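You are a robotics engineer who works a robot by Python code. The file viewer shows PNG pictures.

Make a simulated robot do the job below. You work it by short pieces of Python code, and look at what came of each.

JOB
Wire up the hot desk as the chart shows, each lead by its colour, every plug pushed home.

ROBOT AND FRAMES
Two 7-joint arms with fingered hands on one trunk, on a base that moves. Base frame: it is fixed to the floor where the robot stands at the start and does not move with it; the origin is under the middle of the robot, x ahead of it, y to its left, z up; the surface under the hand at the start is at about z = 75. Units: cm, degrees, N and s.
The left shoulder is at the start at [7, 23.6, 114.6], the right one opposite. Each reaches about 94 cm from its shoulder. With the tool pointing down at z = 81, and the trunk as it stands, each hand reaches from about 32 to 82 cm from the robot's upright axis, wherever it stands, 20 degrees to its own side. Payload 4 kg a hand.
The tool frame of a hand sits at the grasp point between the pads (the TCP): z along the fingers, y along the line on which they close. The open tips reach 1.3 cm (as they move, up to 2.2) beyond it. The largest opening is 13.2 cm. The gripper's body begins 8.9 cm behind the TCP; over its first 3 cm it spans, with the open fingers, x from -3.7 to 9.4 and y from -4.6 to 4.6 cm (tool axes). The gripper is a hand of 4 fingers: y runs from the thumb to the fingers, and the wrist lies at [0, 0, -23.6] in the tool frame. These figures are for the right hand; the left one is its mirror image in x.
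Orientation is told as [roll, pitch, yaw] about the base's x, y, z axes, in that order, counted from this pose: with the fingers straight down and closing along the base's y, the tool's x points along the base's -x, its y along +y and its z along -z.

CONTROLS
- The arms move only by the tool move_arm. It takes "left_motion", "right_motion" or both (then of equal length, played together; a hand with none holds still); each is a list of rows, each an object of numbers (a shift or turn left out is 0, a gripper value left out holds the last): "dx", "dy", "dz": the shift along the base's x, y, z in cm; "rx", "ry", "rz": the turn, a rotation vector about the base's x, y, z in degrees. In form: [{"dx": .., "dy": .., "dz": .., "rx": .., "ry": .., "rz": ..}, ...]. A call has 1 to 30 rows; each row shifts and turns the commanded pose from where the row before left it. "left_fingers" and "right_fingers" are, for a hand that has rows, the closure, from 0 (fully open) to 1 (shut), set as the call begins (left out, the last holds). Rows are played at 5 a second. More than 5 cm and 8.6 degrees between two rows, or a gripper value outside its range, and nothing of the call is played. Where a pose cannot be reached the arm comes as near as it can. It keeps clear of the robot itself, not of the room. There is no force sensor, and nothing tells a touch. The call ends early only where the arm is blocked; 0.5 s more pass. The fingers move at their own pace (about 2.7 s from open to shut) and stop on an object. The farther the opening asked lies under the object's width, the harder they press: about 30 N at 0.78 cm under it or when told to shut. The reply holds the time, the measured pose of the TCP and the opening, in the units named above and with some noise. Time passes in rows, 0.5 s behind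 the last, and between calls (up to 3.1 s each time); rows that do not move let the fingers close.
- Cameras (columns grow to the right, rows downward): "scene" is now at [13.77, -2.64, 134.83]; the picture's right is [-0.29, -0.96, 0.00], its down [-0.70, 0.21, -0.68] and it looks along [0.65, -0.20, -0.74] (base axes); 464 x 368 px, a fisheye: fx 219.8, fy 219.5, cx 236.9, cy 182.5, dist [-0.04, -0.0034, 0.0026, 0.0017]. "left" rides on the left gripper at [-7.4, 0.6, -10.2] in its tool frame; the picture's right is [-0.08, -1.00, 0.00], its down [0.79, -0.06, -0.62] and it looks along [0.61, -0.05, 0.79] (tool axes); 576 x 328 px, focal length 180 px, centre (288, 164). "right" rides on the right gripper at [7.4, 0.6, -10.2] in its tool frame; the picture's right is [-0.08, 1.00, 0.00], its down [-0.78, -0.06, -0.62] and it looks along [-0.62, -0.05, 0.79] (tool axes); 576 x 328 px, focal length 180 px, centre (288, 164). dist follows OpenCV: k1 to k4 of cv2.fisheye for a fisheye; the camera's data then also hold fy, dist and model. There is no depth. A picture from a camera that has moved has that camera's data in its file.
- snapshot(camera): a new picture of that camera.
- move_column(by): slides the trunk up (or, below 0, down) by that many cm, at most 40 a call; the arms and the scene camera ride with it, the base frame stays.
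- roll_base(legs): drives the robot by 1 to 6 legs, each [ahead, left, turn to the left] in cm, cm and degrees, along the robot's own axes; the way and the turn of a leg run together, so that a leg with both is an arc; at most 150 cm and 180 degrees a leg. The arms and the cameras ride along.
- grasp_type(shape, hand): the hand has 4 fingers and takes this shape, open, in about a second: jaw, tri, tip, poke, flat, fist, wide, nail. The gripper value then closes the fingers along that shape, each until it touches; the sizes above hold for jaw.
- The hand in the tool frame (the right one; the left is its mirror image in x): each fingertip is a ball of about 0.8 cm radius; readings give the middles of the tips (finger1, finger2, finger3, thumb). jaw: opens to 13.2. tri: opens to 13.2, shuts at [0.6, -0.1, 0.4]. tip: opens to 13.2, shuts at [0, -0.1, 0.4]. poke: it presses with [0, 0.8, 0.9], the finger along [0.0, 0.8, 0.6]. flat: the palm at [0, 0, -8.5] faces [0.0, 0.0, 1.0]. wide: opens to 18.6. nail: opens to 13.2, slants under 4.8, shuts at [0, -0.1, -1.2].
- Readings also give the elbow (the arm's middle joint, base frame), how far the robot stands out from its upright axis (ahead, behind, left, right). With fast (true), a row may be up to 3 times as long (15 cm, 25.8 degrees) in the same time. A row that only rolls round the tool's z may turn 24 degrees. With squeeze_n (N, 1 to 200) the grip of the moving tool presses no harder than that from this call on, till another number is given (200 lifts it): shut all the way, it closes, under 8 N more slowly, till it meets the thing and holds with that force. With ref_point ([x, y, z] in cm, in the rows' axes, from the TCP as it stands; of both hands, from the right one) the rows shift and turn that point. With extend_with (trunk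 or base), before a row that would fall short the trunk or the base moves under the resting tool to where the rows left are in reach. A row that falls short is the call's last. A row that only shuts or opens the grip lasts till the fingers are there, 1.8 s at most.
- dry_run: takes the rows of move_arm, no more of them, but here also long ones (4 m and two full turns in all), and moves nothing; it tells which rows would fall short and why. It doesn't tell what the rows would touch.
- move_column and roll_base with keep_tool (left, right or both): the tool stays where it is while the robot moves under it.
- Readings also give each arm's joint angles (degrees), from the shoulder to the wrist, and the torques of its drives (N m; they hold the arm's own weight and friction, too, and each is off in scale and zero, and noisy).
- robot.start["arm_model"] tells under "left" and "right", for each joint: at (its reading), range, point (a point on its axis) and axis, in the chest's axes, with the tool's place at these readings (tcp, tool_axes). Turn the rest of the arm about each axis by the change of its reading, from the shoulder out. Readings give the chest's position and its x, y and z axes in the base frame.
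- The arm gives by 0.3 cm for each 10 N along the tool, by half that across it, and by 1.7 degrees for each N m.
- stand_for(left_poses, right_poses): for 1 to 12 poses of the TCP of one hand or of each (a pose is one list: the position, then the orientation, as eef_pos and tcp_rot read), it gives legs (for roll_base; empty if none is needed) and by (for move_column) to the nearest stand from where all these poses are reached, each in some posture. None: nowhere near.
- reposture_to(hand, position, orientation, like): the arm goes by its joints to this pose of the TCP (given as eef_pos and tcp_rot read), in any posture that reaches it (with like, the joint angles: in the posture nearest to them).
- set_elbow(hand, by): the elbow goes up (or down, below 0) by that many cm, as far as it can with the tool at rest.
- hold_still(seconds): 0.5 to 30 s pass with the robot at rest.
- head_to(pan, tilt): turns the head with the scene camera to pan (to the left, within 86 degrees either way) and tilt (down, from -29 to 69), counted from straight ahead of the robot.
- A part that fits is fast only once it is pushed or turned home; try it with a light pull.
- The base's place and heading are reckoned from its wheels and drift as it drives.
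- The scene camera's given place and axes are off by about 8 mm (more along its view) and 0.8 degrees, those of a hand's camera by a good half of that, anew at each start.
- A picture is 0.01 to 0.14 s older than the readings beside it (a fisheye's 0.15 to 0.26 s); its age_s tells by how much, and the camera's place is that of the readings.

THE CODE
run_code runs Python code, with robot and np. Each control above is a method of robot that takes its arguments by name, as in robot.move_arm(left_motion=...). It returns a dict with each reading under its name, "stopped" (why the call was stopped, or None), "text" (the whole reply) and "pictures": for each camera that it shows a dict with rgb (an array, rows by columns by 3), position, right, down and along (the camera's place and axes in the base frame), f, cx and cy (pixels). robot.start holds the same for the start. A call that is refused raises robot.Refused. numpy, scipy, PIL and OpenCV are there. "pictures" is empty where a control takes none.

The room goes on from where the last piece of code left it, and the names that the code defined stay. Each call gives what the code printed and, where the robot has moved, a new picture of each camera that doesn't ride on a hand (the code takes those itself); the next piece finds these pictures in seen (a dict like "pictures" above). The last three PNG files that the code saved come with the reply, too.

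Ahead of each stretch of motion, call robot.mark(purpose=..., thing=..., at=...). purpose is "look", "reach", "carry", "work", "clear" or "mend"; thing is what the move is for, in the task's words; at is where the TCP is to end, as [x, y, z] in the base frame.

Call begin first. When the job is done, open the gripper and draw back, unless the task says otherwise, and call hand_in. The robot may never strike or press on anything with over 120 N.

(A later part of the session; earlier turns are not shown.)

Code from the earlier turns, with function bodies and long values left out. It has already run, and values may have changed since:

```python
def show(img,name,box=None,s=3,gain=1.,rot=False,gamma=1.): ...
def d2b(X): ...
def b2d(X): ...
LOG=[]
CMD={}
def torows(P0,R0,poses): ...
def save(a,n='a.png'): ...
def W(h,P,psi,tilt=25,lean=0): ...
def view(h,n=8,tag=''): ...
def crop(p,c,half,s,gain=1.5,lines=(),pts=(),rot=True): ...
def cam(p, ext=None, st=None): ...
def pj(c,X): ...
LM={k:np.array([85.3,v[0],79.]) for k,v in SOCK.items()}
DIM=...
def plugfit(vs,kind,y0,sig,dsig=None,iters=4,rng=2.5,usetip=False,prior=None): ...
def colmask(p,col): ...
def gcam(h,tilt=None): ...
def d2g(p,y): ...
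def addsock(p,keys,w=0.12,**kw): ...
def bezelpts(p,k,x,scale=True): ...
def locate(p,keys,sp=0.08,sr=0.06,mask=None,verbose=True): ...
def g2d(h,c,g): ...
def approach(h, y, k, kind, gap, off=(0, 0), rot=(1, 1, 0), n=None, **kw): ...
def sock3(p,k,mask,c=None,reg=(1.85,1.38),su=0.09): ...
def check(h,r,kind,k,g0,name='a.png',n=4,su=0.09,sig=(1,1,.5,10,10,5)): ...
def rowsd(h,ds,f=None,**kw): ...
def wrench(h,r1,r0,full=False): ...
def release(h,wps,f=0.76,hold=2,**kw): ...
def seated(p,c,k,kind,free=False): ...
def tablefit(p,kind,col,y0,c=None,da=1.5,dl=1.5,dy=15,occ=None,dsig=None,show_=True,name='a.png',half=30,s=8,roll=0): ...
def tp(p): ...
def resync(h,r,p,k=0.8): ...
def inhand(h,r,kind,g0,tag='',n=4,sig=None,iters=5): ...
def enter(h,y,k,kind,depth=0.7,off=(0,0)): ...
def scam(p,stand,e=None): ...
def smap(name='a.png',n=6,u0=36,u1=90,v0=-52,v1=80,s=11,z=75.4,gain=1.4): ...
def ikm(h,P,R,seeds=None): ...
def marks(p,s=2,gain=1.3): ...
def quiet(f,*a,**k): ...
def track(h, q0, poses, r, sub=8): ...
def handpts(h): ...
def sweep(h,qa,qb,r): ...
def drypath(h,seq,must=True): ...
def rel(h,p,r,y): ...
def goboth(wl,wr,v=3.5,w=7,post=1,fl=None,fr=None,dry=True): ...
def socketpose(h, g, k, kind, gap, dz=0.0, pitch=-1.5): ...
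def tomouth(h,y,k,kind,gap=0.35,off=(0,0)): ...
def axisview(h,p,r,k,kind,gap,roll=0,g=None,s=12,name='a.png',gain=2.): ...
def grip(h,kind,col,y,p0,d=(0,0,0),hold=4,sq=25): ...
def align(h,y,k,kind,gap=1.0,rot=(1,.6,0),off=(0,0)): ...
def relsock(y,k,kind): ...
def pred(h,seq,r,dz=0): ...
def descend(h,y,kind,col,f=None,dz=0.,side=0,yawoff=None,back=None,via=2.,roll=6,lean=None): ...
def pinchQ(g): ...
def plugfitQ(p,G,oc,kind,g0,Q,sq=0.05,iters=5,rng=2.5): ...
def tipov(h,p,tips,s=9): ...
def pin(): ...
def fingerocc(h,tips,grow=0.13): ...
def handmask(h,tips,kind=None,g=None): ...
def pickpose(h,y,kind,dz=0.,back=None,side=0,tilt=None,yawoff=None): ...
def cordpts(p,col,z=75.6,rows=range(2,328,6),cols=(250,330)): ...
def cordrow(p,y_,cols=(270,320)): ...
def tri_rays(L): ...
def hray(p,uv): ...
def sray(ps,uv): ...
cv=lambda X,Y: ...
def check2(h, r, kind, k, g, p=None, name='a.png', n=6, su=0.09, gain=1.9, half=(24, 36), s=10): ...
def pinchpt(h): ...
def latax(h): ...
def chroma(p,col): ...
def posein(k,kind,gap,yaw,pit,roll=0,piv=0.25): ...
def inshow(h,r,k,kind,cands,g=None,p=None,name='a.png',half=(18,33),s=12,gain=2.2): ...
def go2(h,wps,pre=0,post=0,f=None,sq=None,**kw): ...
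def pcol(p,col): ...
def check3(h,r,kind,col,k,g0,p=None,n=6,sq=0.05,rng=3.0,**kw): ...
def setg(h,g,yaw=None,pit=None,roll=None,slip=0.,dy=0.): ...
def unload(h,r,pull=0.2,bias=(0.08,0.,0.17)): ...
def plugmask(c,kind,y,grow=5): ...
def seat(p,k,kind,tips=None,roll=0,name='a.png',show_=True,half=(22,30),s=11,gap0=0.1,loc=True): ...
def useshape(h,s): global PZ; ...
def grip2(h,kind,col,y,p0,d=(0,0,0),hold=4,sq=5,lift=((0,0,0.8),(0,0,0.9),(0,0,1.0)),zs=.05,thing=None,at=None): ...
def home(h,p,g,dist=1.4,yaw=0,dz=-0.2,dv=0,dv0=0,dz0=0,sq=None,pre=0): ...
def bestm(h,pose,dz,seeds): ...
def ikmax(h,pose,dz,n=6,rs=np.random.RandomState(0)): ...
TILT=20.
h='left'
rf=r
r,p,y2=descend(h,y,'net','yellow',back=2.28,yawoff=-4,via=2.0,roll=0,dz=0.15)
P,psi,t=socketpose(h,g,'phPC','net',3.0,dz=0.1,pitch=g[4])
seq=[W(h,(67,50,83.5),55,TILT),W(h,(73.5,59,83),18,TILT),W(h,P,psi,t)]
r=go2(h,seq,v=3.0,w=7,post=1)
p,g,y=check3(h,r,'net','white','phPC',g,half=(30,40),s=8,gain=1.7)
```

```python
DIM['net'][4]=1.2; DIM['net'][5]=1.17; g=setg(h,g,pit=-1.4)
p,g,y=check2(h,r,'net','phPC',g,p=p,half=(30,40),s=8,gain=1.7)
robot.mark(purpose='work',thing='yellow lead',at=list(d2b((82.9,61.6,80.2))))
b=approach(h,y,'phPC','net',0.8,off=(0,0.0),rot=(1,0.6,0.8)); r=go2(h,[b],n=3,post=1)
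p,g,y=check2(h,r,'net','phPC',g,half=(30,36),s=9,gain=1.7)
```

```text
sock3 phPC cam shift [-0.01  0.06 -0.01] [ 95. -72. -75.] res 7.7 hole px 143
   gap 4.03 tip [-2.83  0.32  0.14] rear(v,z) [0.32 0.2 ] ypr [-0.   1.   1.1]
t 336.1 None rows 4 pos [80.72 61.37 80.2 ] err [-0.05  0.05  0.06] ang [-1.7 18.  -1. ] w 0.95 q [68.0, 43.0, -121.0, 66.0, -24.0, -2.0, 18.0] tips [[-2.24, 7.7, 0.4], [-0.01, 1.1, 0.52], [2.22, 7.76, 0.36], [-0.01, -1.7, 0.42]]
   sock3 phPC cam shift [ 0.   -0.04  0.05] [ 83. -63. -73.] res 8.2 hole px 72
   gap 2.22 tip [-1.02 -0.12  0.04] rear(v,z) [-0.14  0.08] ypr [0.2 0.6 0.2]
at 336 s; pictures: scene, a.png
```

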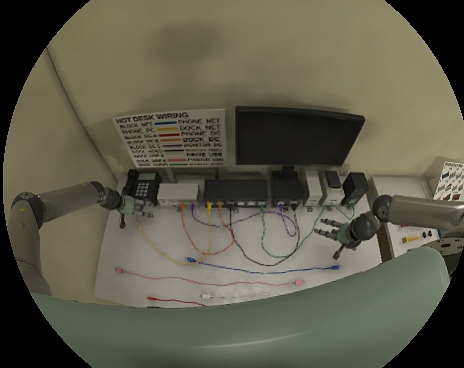

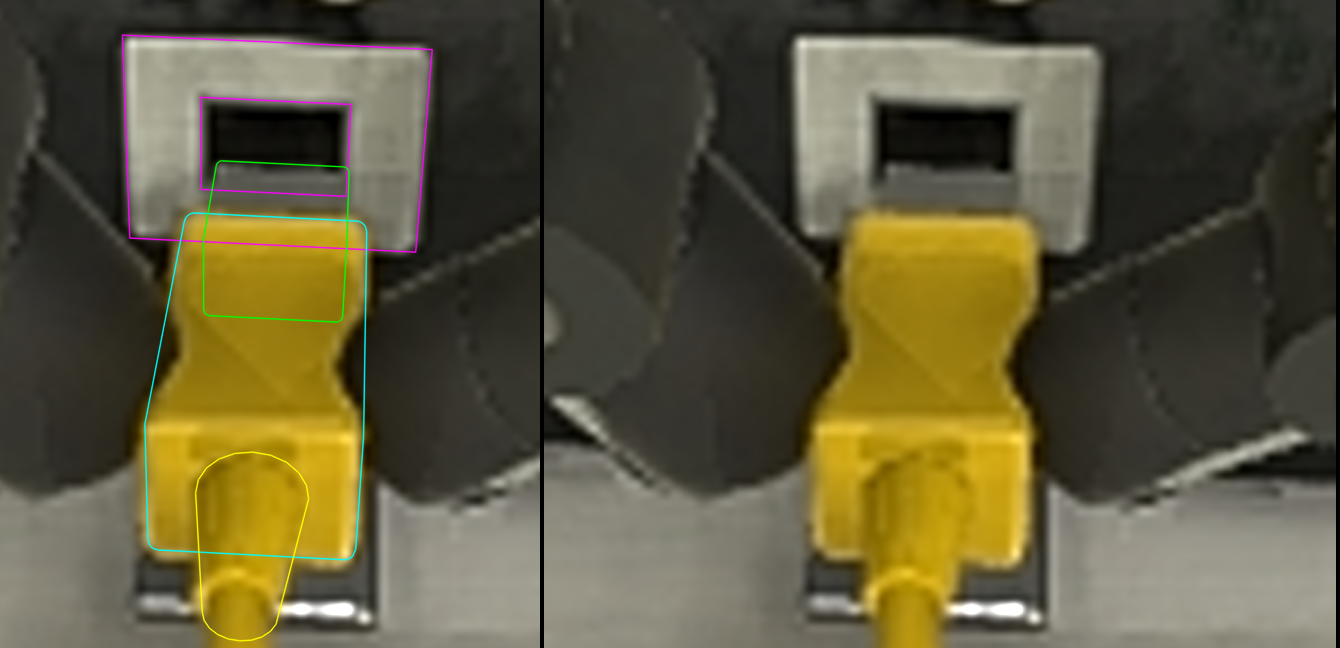

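```python
rf=r
r=enter(h,y,'phPC','net',depth=0.55,off=(0.0,0.02)); wrench(h,r,rf)
p,g,y=check2(h,r,'net','phPC',g,half=(30,36),s=9,gain=1.9)
```

```text
t 337.7 None pos [82.11 61.3  80.05] err [-0.23 -0.15 -0.06] ang [-1.6 17.8 -0.8] w 0.95 tips [[-2.24, 7.7, 0.4], [-0.01, 1.1, 0.52], [2.22, 7.76, 0.36], [-0.01, -1.7, 0.42]] tq [21.54, 1.73, 8.58, 0.53, 1.9, -0.33, 0.2]
   push force (desk) [ 3.7 -0.2 -1.6] res [-0.19  0.83 -0.19  0.47  0.07 -0.05  0.1 ]
   sock3 phPC cam shift [ 0.03 -0.03 -0.02] [  55.  -43. 2101.] res 6.7 hole px 0
   gap 0.8 tip [ 0.4   0.01 -0.17] rear(v,z) [-0.   -0.12] ypr [0.2 0.7 0.2]
at 338 s; pictures: scene, a.png
```

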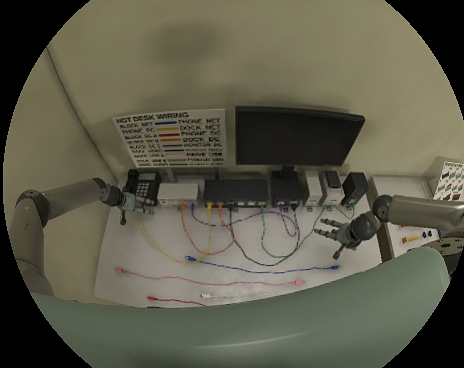

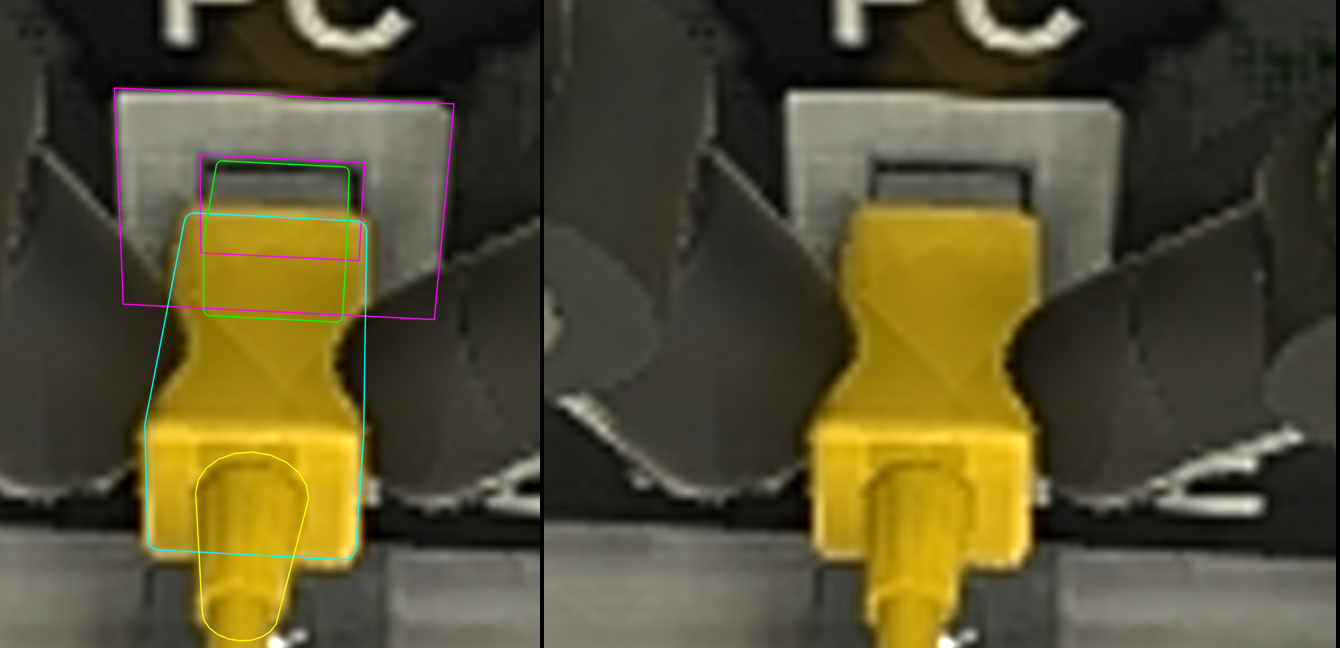

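```python
r,g3=home(h,p,g,dist=1.65,yaw=-3.8,dz=0.03,dv=-0.05,sq=24,pre=1); wrench(h,r,rf)
p,c=inshow(h,r,'phPC','net',[(0.5,0,0,0),(0.1,0,0,0)],g3,half=(23,33),s=9,gain=2.0)
```

```text
t 339.2 None pos [83.07 61.56 80.11] err [-0.91  0.16 -0.03] ang [-5.6 17.4 -0.7] w 0.99 tips [[-2.34, 7.75, 0.22], [0.09, 0.93, 0.49], [2.3, 7.88, 0.28], [0.0, -1.62, 0.32]]
   push force (desk) [13.5 -1.4 -1.1] res [ 0.05  0.29 -0.91 -0.23  0.07  0.11  0.18]
   sock3 phPC cam shift [0.   0.1  0.08] [   33.   -23. -1813.] res 6.2 hole px 0
   tips rel. socket [[-5.16, -7.53, 0.11], [-2.1, -0.98, 0.5], [-0.75, -8.08, 1.46], [-1.98, 1.58, 0.61]]
at 339 s; pictures: scene, a.png
```

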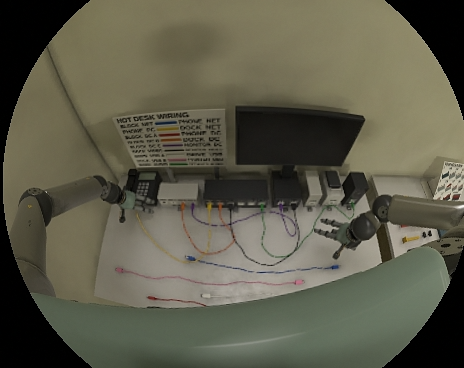

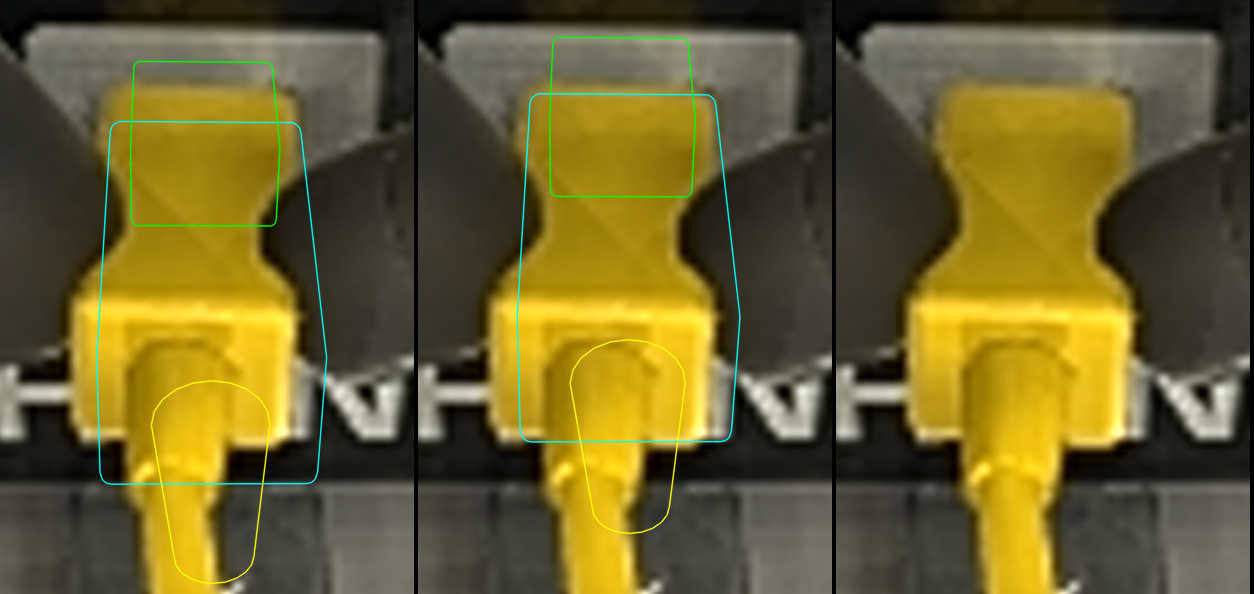

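```python
r=rowsd(h,[(0.1,-0.2,0),(0,0,0)]); wrench(h,r,rf)
r=unload(h,r,pull=0.2,bias=(0.0,0.05,0.05)); wrench(h,r,rf)
robot.mark(purpose='clear',thing='yellow lead',at=list(d2b((80,61.5,84))))
Pc=b2d(CMD[h][0])
r=go2(h,[W(h,Pc+[-0.8,0,1.7],-4,18),W(h,Pc+[-2.8,0,4.0],0,18)],pre=2,f=0.79,v=1.6,post=0)
p=view(h,8); y,im=seat(p,'phPC','net',r[h+'_fingertips'],half=(26,32),s=9)
ps=smap('b.png',n=6); r0=r
```

```text
t 339.7 None pos [83.08 61.51 80.1 ] err [-1.01  0.31 -0.04] ang [-5.6 17.4 -0.6] w 0.99 tips [[-2.34, 7.75, 0.22], [0.09, 0.93, 0.49], [2.3, 7.88, 0.28], [0.0, -1.62, 0.32]] tq [27.13, -4.46, 13.0, -0.61, 5.23, -0.54, 0.32]
   push force (desk) [16.1 -2.8 -5.3] res [ 0.06 -0.33 -0.23 -0.37 -0.01  0.07  0.22]
t 340.8 None pos [82.97 61.57 80.04] err [ 0.09  0.11 -0.01] ang [-5.6 18.3 -0.7] w 0.95 tips [[-2.34, 7.7, 0.42], [0.09, 0.93, 0.49], [2.32, 7.73, 0.43], [0.0, -1.62, 0.32]] tq [21.31, 1.99, 7.46, 1.11, 1.07, 0.15, 0.2]
   push force (desk) [-0.9 -1.   2.7] res [ 0.16  0.31 -0.71  0.22  0.05 -0.01  0.1 ]
t 343.6 None rows 7 pos [80.13 61.49 84.12] err [0.05 0.03 0.07] ang [ 0.2 18.1 -0. ] w 2.83 q [72.0, 48.0, -119.0, 75.0, -29.0, -8.0, 19.0] tips [[-2.34, 10.34, -1.12], [0.0, 2.21, 0.49], [2.27, 10.12, -1.21], [0.08, -2.38, 0.26]]
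   sock3 phPC cam shift [ 0.06 -0.    0.05] [ 96. -76.   0.] res 10.4 hole px 0
  seated phPC gap 0.09 [0. 0.] [-1.8  0.3  1.3] (76, 0.192)
at 344 s; pictures: scene, a.png, b.png
```

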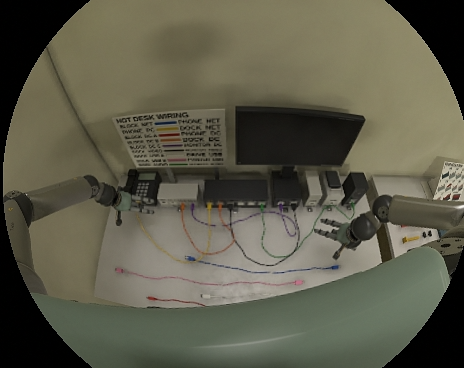

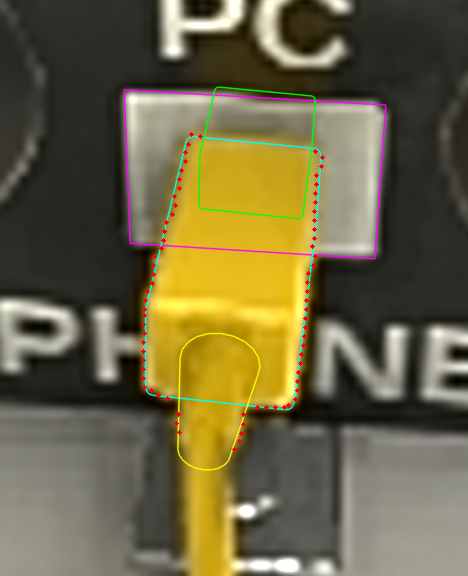

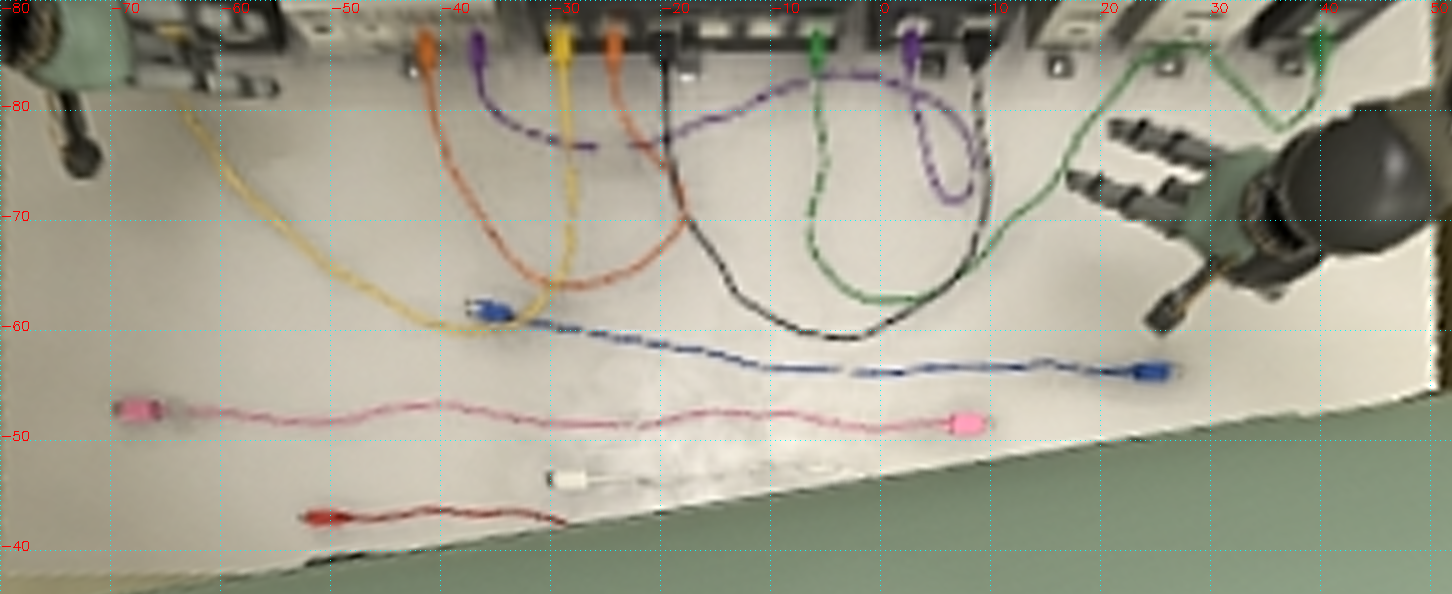

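```python
TILT=18.
seq=[W(h,(72,48,86),38,18),W(h,(61.4,33.8,81.5),77,TILT)]
drypath(h,seq+[W(h,(61.4,33.8,76),77,TILT)]); pred(h,seq+[W(h,(61.4,33.8,76),77,TILT)],r)
robot.mark(purpose='reach',thing='blue lead',at=list(d2b((61.4,34,76.4))))
r=go2(h,seq,f=0.79,v=3.3,w=7,post=1)
p=view(h,8); tp(p); oc_=fingerocc(h,r[h+'_fingertips'])
y=tablefit(p,'net','blue',[61.9,36.5,0,80,0,0],da=1.5,dl=1.5,dy=15,occ=oc_,roll=10,half=36,s=6.6)
```

```text
every row is in reach
   [72. 48. 86.] [  66.   42. -108.   98.  -55.  -40.   80.] err 0.0 margin 29.0 elbow [ 53.  64. 131.]
   [61. 34. 82.] [  54.   16. -106.   91.  -83.  -45.  152.] err 0.0 margin 1.0 elbow [ 57.  51. 122.]
   [61. 34. 76.] [  51.   14. -109.   81.  -71.  -46.  141.] err 0.0 margin 13.0 elbow [ 56.  49. 120.]
t 346.6 None rows 14 pos [61.19 33.83 81.83] err [-0.21  0.03  0.33] ang [77.  18.3 -0.1] w 2.83 q [62.0, 13.0, -116.0, 94.0, -78.0, -38.0, 158.0] tips [[-2.34, 10.34, -1.12], [0.0, 2.21, 0.49], [2.27, 10.12, -1.21], [0.08, -2.38, 0.26]]
   tool [61.35 33.86 81.75] [77.2 18.3 -0.1] cmd [61.4 33.8 81.5]
   on table [62.04 36.34 75.58 76.53  0.   -0.42] (92, 0.251)
at 347 s; pictures: scene, a.png
```

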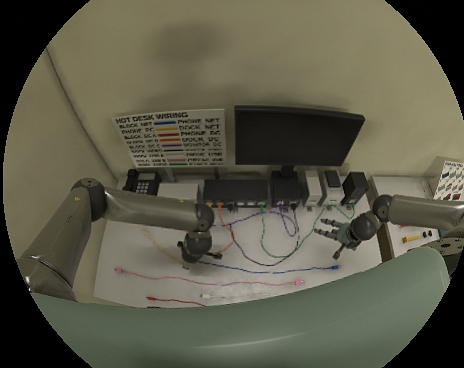

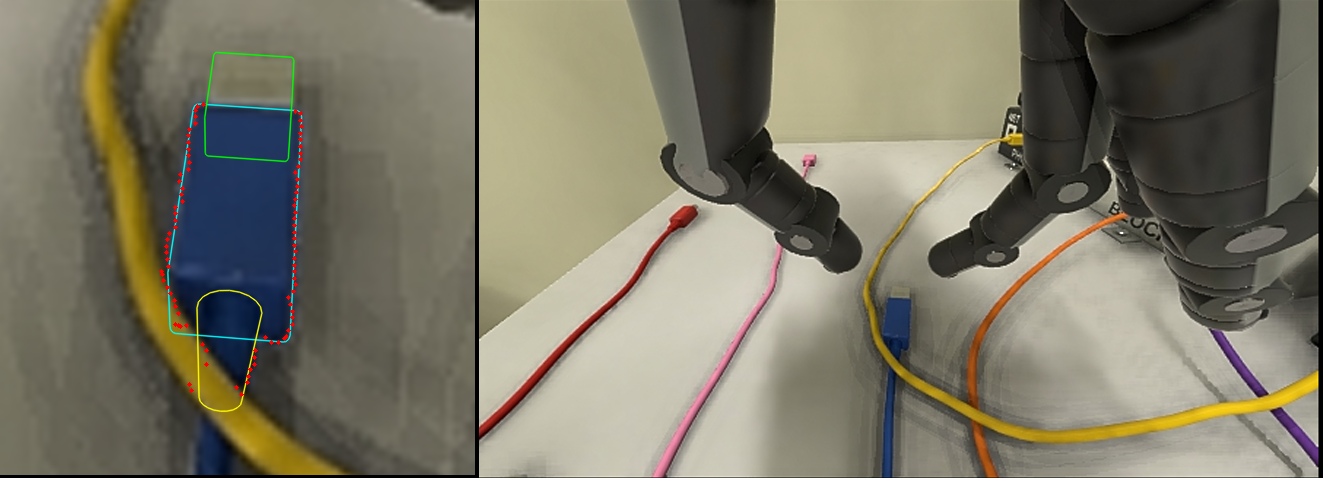

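```python
f_=np.array([np.cos(np.radians(y[3])),np.sin(np.radians(y[3])),0]); l_=np.array([-f_[1],f_[0],0]); psi=y[3]-3
def at(a,b,z): P=y[:3]+(a-0.1)*f_+(b-2.38)*l_; P[2]=z; return W(h,P,psi,TILT)
poses=[at(0.6,1.5,79.8),at(2.2,0.8,77.9),at(2.45,0.7,76.7),at(2.4,0.9,76.28),at(2.1,1.6,76.28),at(1.3,2.2,76.28),at(0.1,2.4,76.28),at(-1.2,2.4,76.28),at(-2.25,2.3,76.25),at(-2.25,2.3,76.25)]
drypath(h,poses); rf=r
r=robot.move_arm(left_motion=torows(*CMD[h],poses)); CMD[h]=poses[-1]; LOG.append(r); print(r['clock'],r['stopped'],b2d(r[h+'_eef_pos']).round(2),r[h+'_fingertips']); wrench(h,r,rf)
p=view(h,6); tp(p); oc_=fingerocc(h,r[h+'_fingertips'])
y2=tablefit(p,'net','blue',y,da=.8,dl=.8,dy=15,occ=oc_,roll=10,half=36,s=6.6); rel(h,p,r,y2)
save(crop(p,pj(gcam(h),[0,0,-.5]),(75,55),7,1.9),'b.png')
```

```text
every row is in reach
349.1 None [61.64 34.29 76.59] [[-2.34, 10.34, -1.12], [0.0, 2.21, 0.49], [2.27, 10.12, -1.21], [-0.03, -2.24, 0.29]]
   push force (desk) [ -1.1  -4.1 -12.1] res [ 0.25 -0.75 -0.47 -0.22 -0.02  0.03  0.15]
   tool [61.59 34.42 76.5 ] [73.4 18.3  0.4] cmd [61.57 34.03 76.25]
   on table [61.94 36.32 75.58 77.55  0.    3.05] (103, 0.222) 
   tips rel. plug [[-5.24, -10.2, 1.18], [-1.94, -2.28, 0.44], [-0.89, -10.3, 2.72], [-1.71, 2.16, 0.65]]
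at 349 s; pictures: scene, a.png, b.png
```

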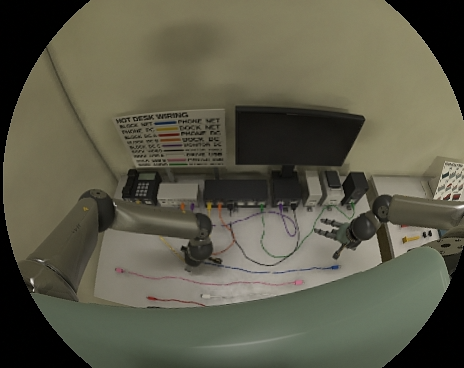

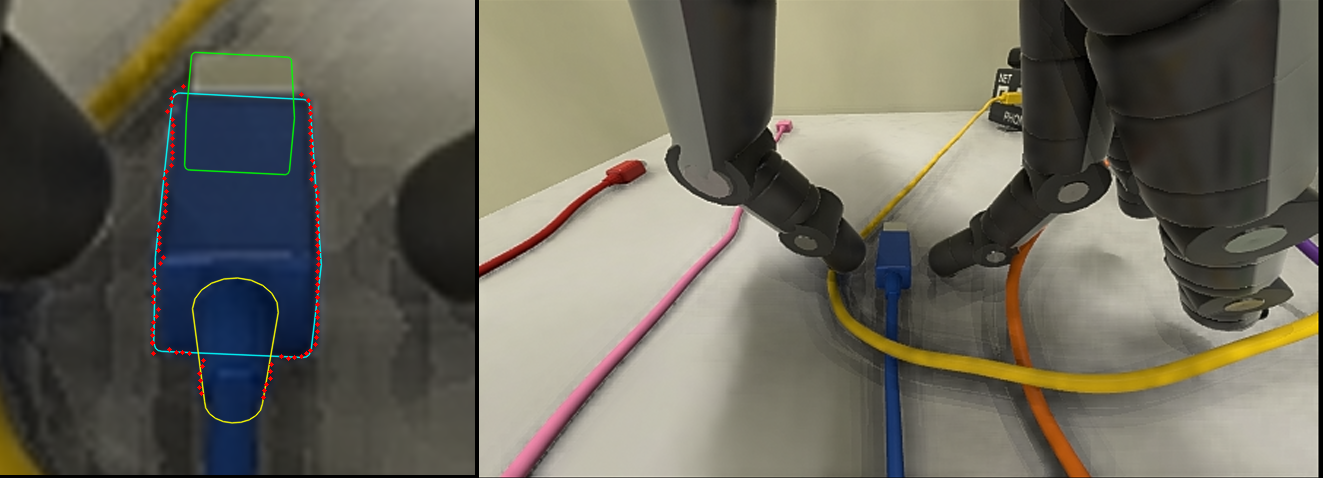

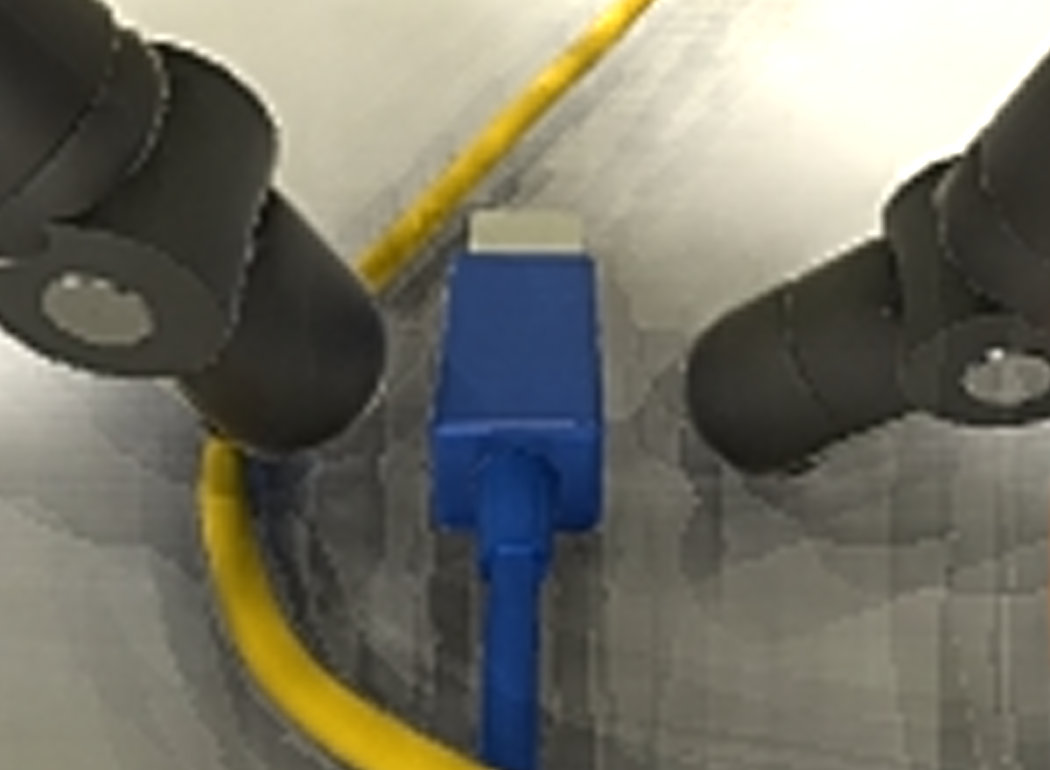

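```python
r=rowsd(h,[(-0.04,-0.15,0.17)]); p=view(h,4)
y2,d,E,q=plugfit([(p,cam(p),fingerocc(h,r[h+'_fingertips']))],'net',y2,[1,1,0.05,10,0,0],None,iters=6,rng=3.5); rel(h,p,r,y2)
r,p,g=grip2(h,'net','blue',y2,p,d=(0,0,-0.06),thing='blue lead',at=(83,66.8,80))
```

```text
t 349.7 None pos [61.69 34.08 76.6 ] err [0.16 0.2  0.18] ang [73.4 18.4  0.2] w 2.79 tips [[-2.34, 10.34, -1.12], [0.0, 2.21, 0.49], [2.27, 10.12, -1.21], [0.03, -2.39, 0.37]] tq [13.72, -4.15, 7.31, 5.92, 0.71, 0.44, 0.29]
   tips rel. plug [[-5.7, -10.31, 1.36], [-2.35, -2.41, 0.59], [-1.34, -10.43, 2.9], [-2.0, 2.18, 0.72]]
t 351.8 None pos [61.31 33.91 76.6 ] err [-0.22  0.03  0.24] ang [73.5 18.1  0.3] w 1.12 tips [[-2.28, 9.22, -0.25], [-0.01, 1.33, 0.53], [2.27, 8.55, -0.01], [0.01, -1.61, 0.44]] tq [15.52, -3.56, 7.65, 5.3, 0.81, -0.14, 0.23]
t 352.8 None pos [61.48 33.88 78.95] err [-0.05  0.   -0.11] ang [73.7 18.  -0. ] w 1.12 tips [[-2.31, 9.23, -0.37], [-0.01, 1.33, 0.53], [2.33, 8.95, -0.22], [0.01, -1.61, 0.44]] tq [15.97, -2.96, 7.71, 5.23, -0.22, -0.01, 0.08]
   grip [ 2.57  0.22 -1.04  4.16 -2.22 -0.22] (56, 0.117) Q [-2.41 -0.    0.66]
at 353 s; pictures: scene, a.png
```

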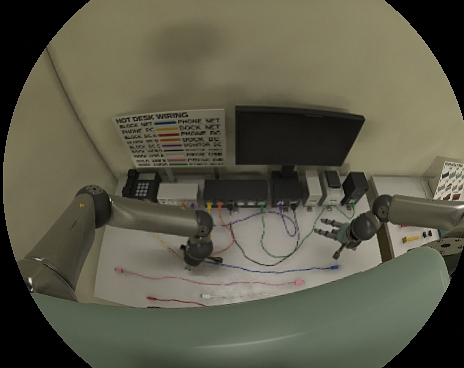

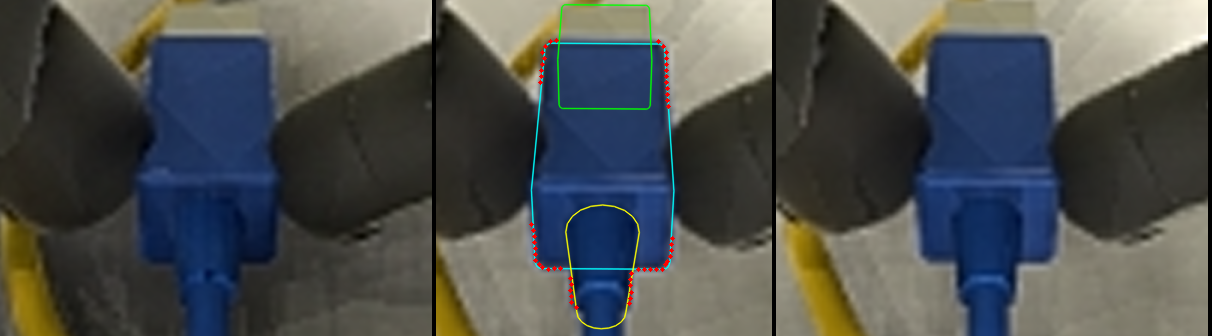

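```python
r=rowsd(h,[(0,0.4,0.6),(0,0.6,0.6),(0,0.9,0.6)],f=1.0,squeeze_n=12)
p,g,E=inhand(h,r,'net',g)
assert r[h+'_grip_width']>0.75
P,psi,t=socketpose(h,g,'phNET','net',3.0,dz=0.1,pitch=g[4]); print(P,psi,t)
seq=[W(h,(61,45,82),80,TILT),W(h,(63,58,83.5),62,TILT),W(h,(71,66.5,83.5),22,TILT),W(h,P,psi,t)]
drypath(h,seq); pred(h,seq,r)
r=go2(h,seq,v=3.2,w=7,post=1)
ps=smap('b.png',n=3)
if r[h+'_grip_width']>0.5: p,g,y=check3(h,r,'net','white','phNET',g,half=(30,40),s=8,gain=1.9)
```

```text
t 353.9 None pos [61.56 35.75 80.89] err [ 0.03 -0.03  0.03] ang [73.7 18.  -0. ] w 0.99 tips [[-2.3, 8.04, 0.33], [-0.09, 1.37, 0.58], [2.3, 8.35, 0.19], [-0.05, -1.53, 0.2]] tq [16.22, -2.54, 7.95, 4.55, -0.2, -0.01, 0.18]
   in hand [ 2.57  0.26 -1.    4.3  -3.45  1.51] slip [-0.01 -0.01] bias 0.1 54 0.09
[78.58478828 66.77661042 80.42439455] -4.301243628564041 14.550068222310523
every row is in reach
   [61. 45. 82.] [  66.   31. -120.  100.  -67.  -39.  145.] err 0.0 margin 17.0 elbow [ 56.  59. 128.]
   [63. 58. 84.] [  75.   50. -130.  102.  -45.  -37.  102.] err 0.0 margin 17.0 elbow [ 50.  68. 134.]
   [71. 66. 84.] [  82.   54. -141.   87.  -20.  -15.   46.] err 0.0 margin 6.0 elbow [ 48.  69. 137.]
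   [79. 67. 80.] [  77.   40. -144.   62.  -14.    9.   26.] err 0.0 margin 3.0 elbow [ 54.  64. 134.]
t 358.2 None rows 20 pos [78.59 66.91 80.4 ] err [ 0.    0.14 -0.02] ang [-4.1 14.6 -0. ] w 0.91 q [69.0, 46.0, -122.0, 62.0, -26.0, 4.0, 12.0] tips [[-2.28, 7.97, 0.34], [-0.09, 1.37, 0.58], [2.28, 8.01, 0.3], [0.08, -1.51, 0.38]]
   in hand [ 2.56  0.24 -0.97  4.2  -4.1   2.52] slip [-0.03 -0.  ] bias 0.22 57 0.12
   sock3 phNET cam shift [ 0.01  0.11 -0.01] [ 93. -71. -73.] res 7.8 hole px 138
   gap 4.18 tip [-2.98  0.22  0.19] rear(v,z) [0.21 0.15] ypr [ 0.1 -0.7  2.7]
at 358 s; pictures: scene, b.png, a.png
```

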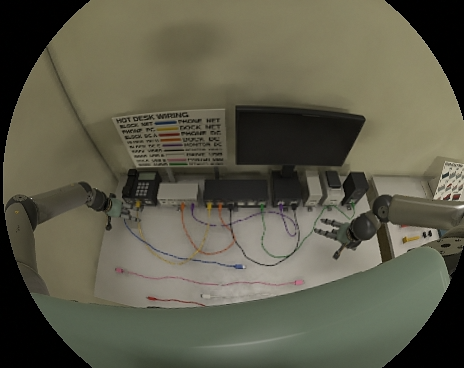

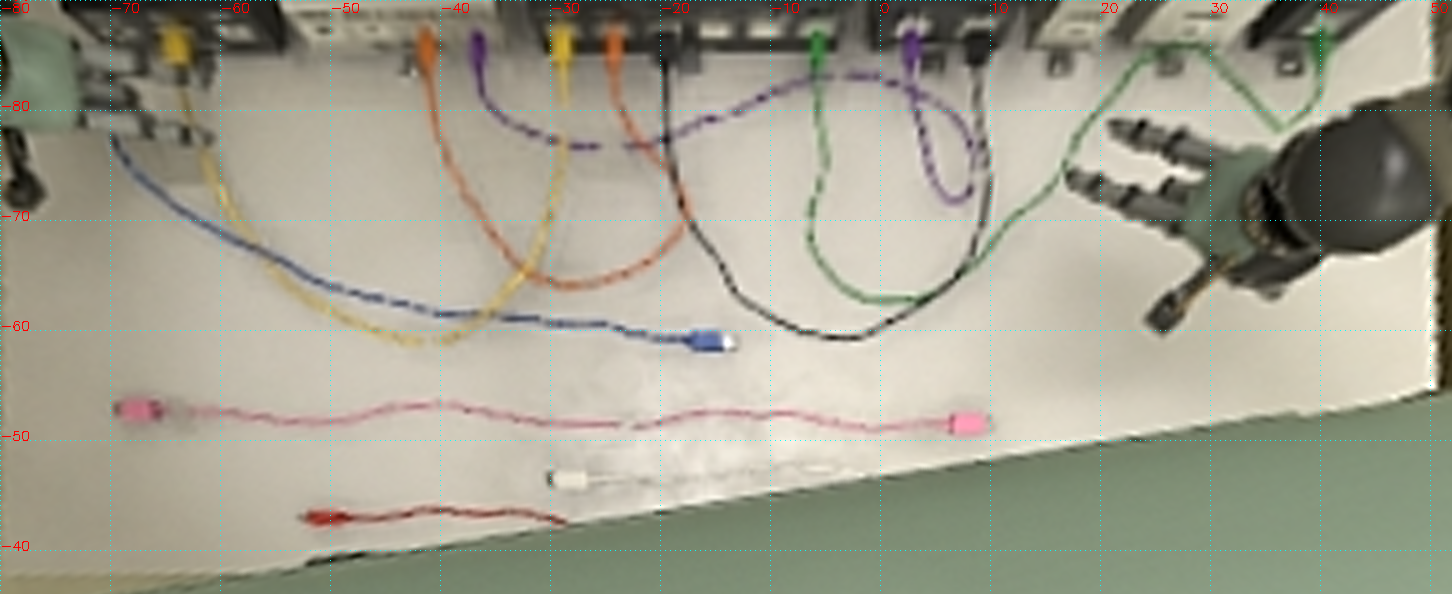

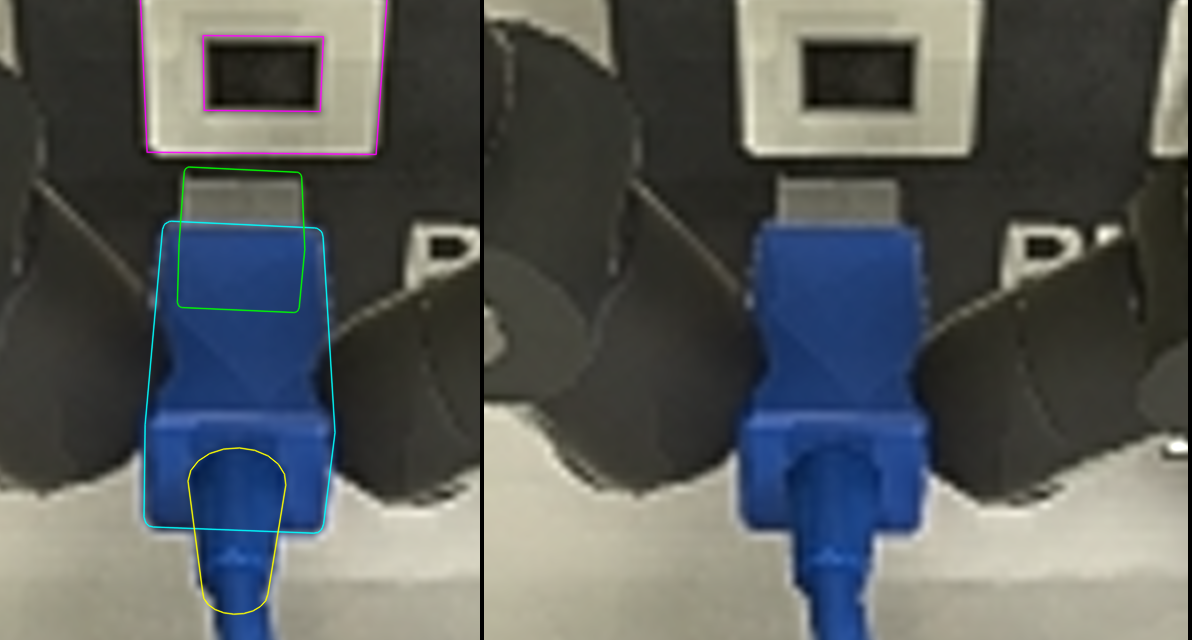

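```python
g=setg(h,g,pit=-2.6,roll=1.0)
p,g,y=check2(h,r,'net','phNET',g,p=p,half=(30,40),s=8,gain=1.7)
robot.mark(purpose='work',thing='blue lead',at=list(d2b((82.7,66.7,80.3))))
b=approach(h,y,'phNET','net',0.8,off=(0,0.0),rot=(1,0.6,0.8)); r=go2(h,[b],n=3,post=1)
p,g,y=check2(h,r,'net','phNET',g,half=(30,36),s=9,gain=1.9)
```

```text
sock3 phNET cam shift [ 0.02  0.11 -0.01] [ 94. -71. -74.] res 8.4 hole px 138
   gap 4.18 tip [-2.98  0.2   0.1 ] rear(v,z) [0.19 0.15] ypr [0.2 0.8 1.2]
t 359.3 None rows 4 pos [80.74 66.53 80.22] err [-0.02 -0.07 -0.08] ang [-4.3 15.3 -1. ] w 0.91 q [68.0, 42.0, -121.0, 56.0, -26.0, 8.0, 11.0] tips [[-2.28, 7.97, 0.34], [-0.09, 1.37, 0.58], [2.28, 8.01, 0.3], [0.08, -1.51, 0.38]]
   sock3 phNET cam shift [-0.01  0.17  0.02] [ 78. -58. -71.] res 8.1 hole px 65
   gap 2.04 tip [-0.84 -0.08 -0.  ] rear(v,z) [-0.07  0.01] ypr [-0.2  0.3  0.4]
at 359 s; pictures: scene, a.png
```

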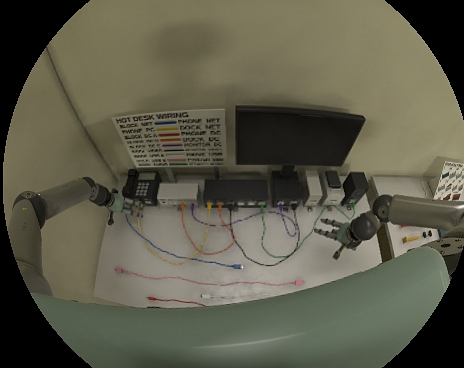

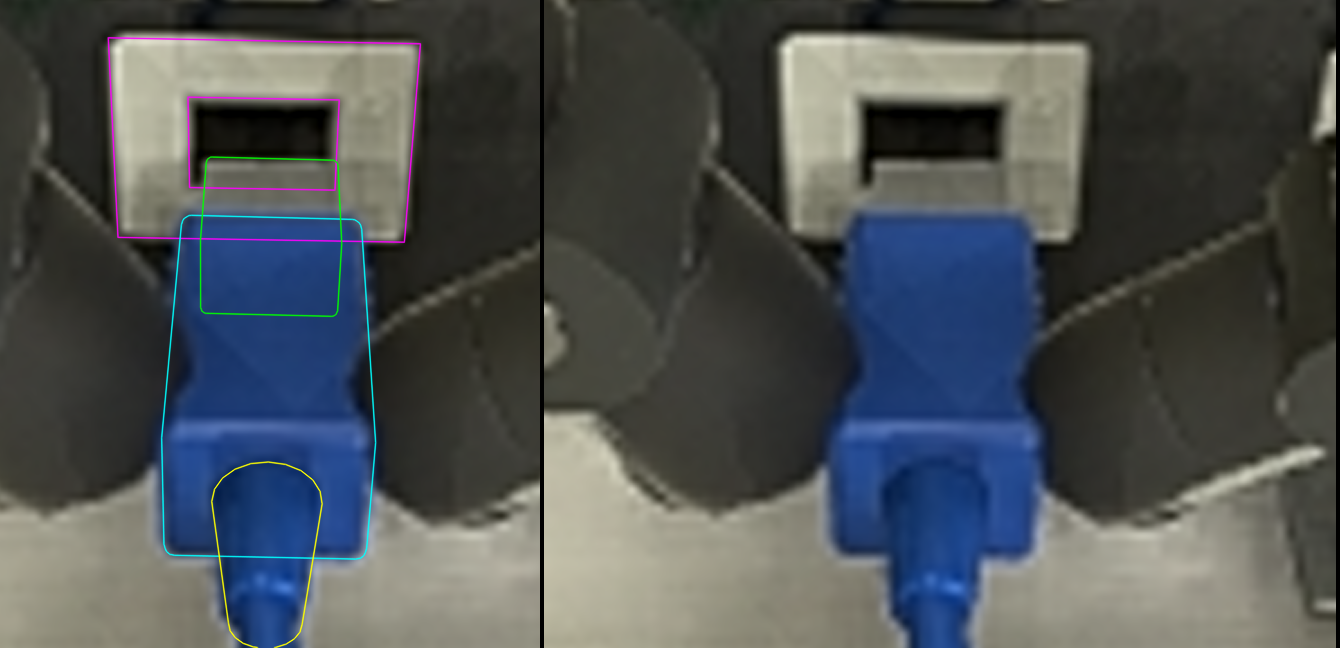

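```python
rf=r
r=enter(h,y,'phNET','net',depth=0.55,off=(0.0,0.05)); F=wrench(h,r,rf)
p,g,y=check2(h,r,'net','phNET',g,half=(30,36),s=9,gain=1.9,name='b.png')
gap=LM['phNET'][0]-y[0]
if gap<0.98 and abs(y[1]-LM['phNET'][1])<0.12 and abs(y[2]-LM['phNET'][2])<0.2:
    r,g3=home(h,p,g,dist=gap+0.9,yaw=-1.5,dz=0.0,dv=-0.15,sq=24,pre=1); wrench(h,r,rf)
    p,c=inshow(h,r,'phNET','net',[(0.5,0,0,0),(0.1,0,0,0)],g3,half=(23,33),s=9,gain=2.2)
```

```text
t 361.0 None pos [82.01 66.64 80.32] err [-0.13 -0.05 -0.03] ang [-4.4 15.2 -0.9] w 1.01 tips [[-2.25, 7.9, 0.29], [-0.06, 1.17, 0.5], [2.37, 7.85, 0.22], [-0.04, -1.46, 0.3]] tq [22.83, 3.18, 7.9, -0.48, 1.78, -0.26, 0.14]
   push force (desk) [2.5 0.3 2.1] res [ 0.34 -0.39 -0.58  0.   -0.02 -0.02  0.05]
   sock3 phNET cam shift [-0.04  0.15  0.03] [  61.  -47. -505.] res 7.7 hole px 0
   gap 0.77 tip [0.43 0.07 0.01] rear(v,z) [0.08 0.03] ypr [-0.2  0.3  0.5]
t 362.8 None pos [82.85 66.77 80.19] err [-0.96  0.23 -0.16] ang [-5.7 14.4 -1. ] w 0.98 tips [[-2.28, 7.8, 0.35], [-0.06, 1.17, 0.5], [2.3, 7.77, 0.47], [0.06, -1.38, 0.32]]
   push force (desk) [14.9 -0.6 -0.5] res [ 0.3  -1.54 -0.96 -0.75 -0.06  0.06  0.08]
   sock3 phNET cam shift [ 0.   -0.05  0.11] [ 3.60000e+01 -2.70000e+01 -6.23274e+05] res 5.3 hole px 0
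   tips rel. socket [[-5.3, -7.43, 0.4], [-2.45, -1.05, 0.7], [-0.85, -7.83, 1.42], [-2.12, 1.49, 0.86]]
at 363 s; pictures: scene, b.png, a.png
```

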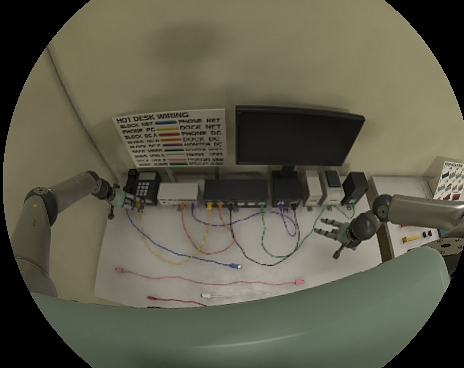

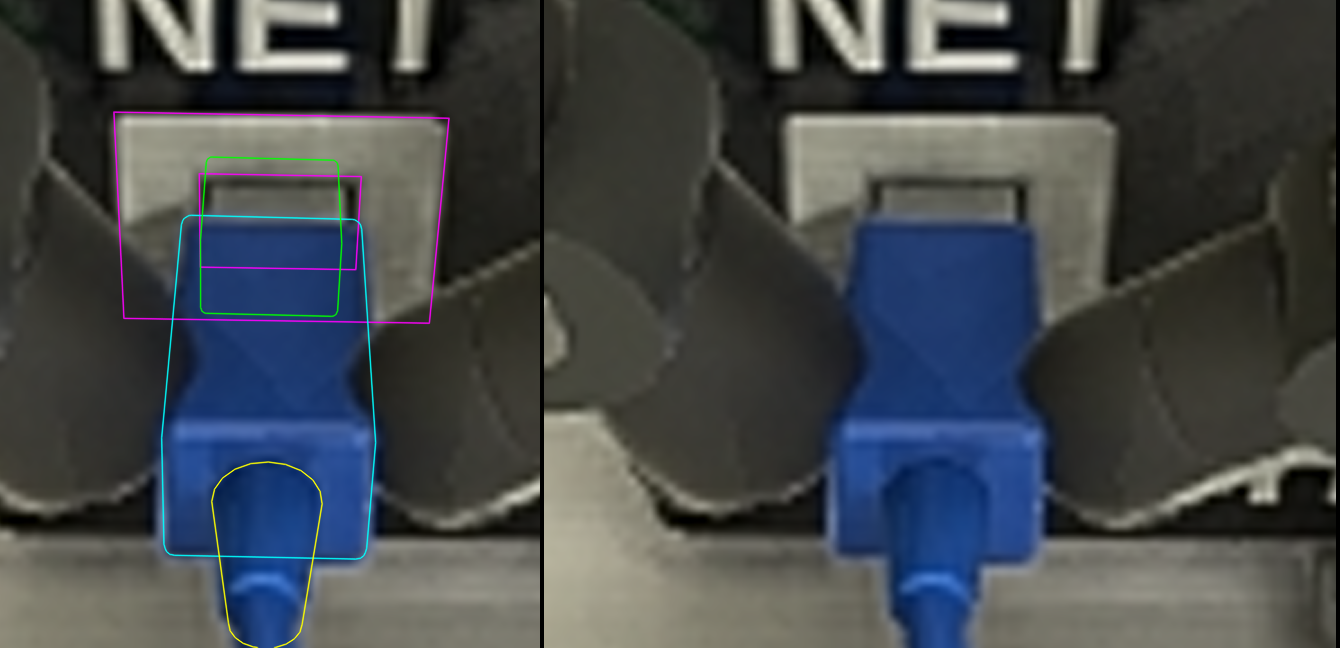

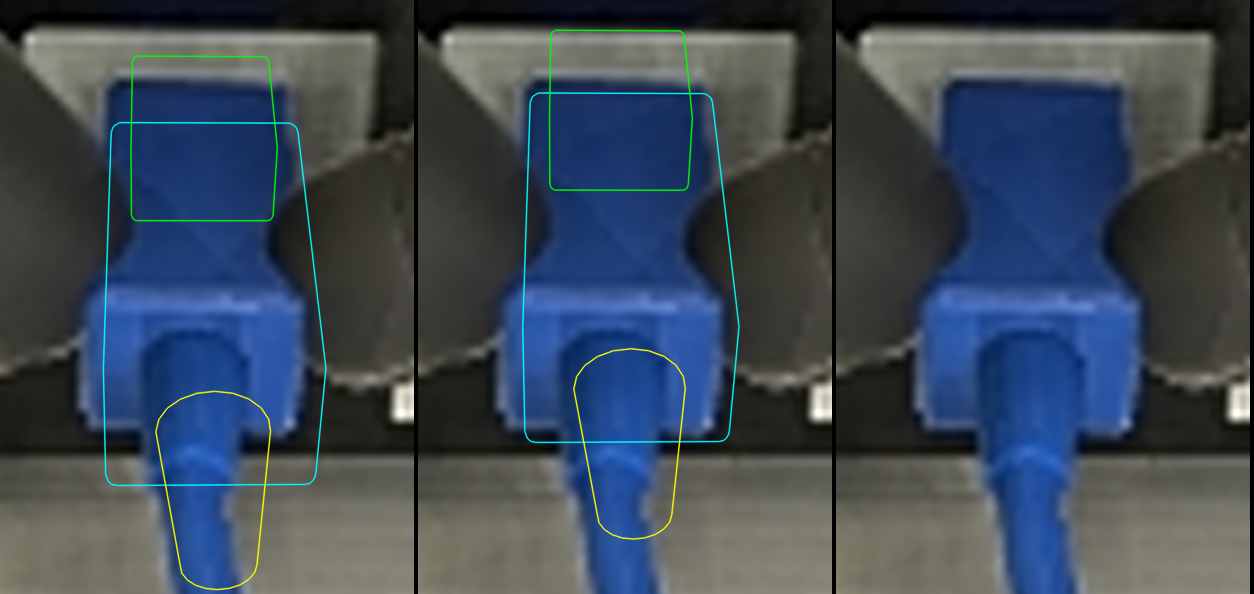

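```python
r=unload(h,r,pull=0.2,bias=(0.0,0.15,0.0)); wrench(h,r,rf)
robot.mark(purpose='clear',thing='blue lead',at=list(d2b((79.8,66,84))))
Pc=b2d(CMD[h][0])
r=go2(h,[W(h,Pc+[-0.8,0,1.7],-5,16),W(h,Pc+[-2.8,-0.4,4.0],-8,18)],pre=2,f=0.79,v=1.6,post=0)
p=view(h,8); y,im=seat(p,'phNET','net',r[h+'_fingertips'],half=(26,32),s=9)
ps=smap('b.png',n=6); r0=r
TILT=28.
seq=[W(h,(70,45,88),-45,24),W(h,(59,17.3,81.5),-96,TILT)]
drypath(h,seq+[W(h,(59,17.3,76),-96,TILT)],must=False); pred(h,seq+[W(h,(59,17.3,76),-96,TILT),W(h,(65,20,84),-40,28),W(h,(70,38,86),10,28),W(h,(78,48.9,80),-2,28),W(h,(83,48.9,80),-5,28)],r)
```

```text
t 363.6 None pos [82.92 66.47 80.19] err [ 0.27 -0.15  0.  ] ang [-5.8 15.2 -0.9] w 0.97 tips [[-2.28, 7.8, 0.35], [-0.06, 1.17, 0.5], [2.3, 7.77, 0.47], [0.06, -1.38, 0.32]] tq [20.39, 1.89, 6.89, 1.59, 0.71, 0.62, 0.16]
   push force (desk) [-2.  -2.6  2.5] res [ 0.64 -0.93 -0.65  0.05 -0.07 -0.07  0.07]
t 366.2 None rows 7 pos [79.87 66.04 84.36] err [ 0.02 -0.18  0.17] ang [-7.7 18.2 -0.1] w 2.84 q [72.0, 51.0, -120.0, 69.0, -27.0, 2.0, 7.0] tips [[-2.29, 10.2, -1.16], [-0.06, 2.17, 0.51], [2.4, 10.11, -1.13], [0.02, -2.33, 0.43]]
   sock3 phNET cam shift [-0.03  0.15  0.07] [ 89. -70.   0.] res 10.6 hole px 0
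  seated phNET gap 0.08 [-0.  0.] [ 1.2 -0.1  2.7] (73, 0.098)
every row is in reach
   [70. 45. 88.] [  77.   55. -126.  105.  -21.  -13.  -16.] err 0.0 margin 21.0 elbow [ 47.  70. 136.]
   [59. 17. 82.] [  67.   19. -129.   97.  -21.  -11.  -38.] err 0.0 margin 18.0 elbow [ 59.  53. 128.]
   [59. 17. 76.] [  61.   16. -130.   87.  -17.   -8.  -42.] err 0.0 margin 17.0 elbow [ 58.  51. 124.]
   [65. 20. 84.] [  56.   28. -115.  106.  -19.  -45.   -2.] err 0.0 margin 32.0 elbow [ 54.  57. 124.]
   [70. 38. 86.] [ 48.  44. -97. 109. -33. -60.  35.] err 0.0 margin 35.0 elbow [ 47.  64. 124.]
   [78. 49. 80.] [  54.   46. -105.   85.  -16.  -29.   11.] err 0.0 margin 42.0 elbow [ 48.  65. 127.]
   [83. 49. 80.] [  56.   41. -104.   75.  -20.  -22.    9.] err 0.0 margin 43.0 elbow [ 51.  63. 126.]
at 366 s; pictures: scene, a.png, b.png
```

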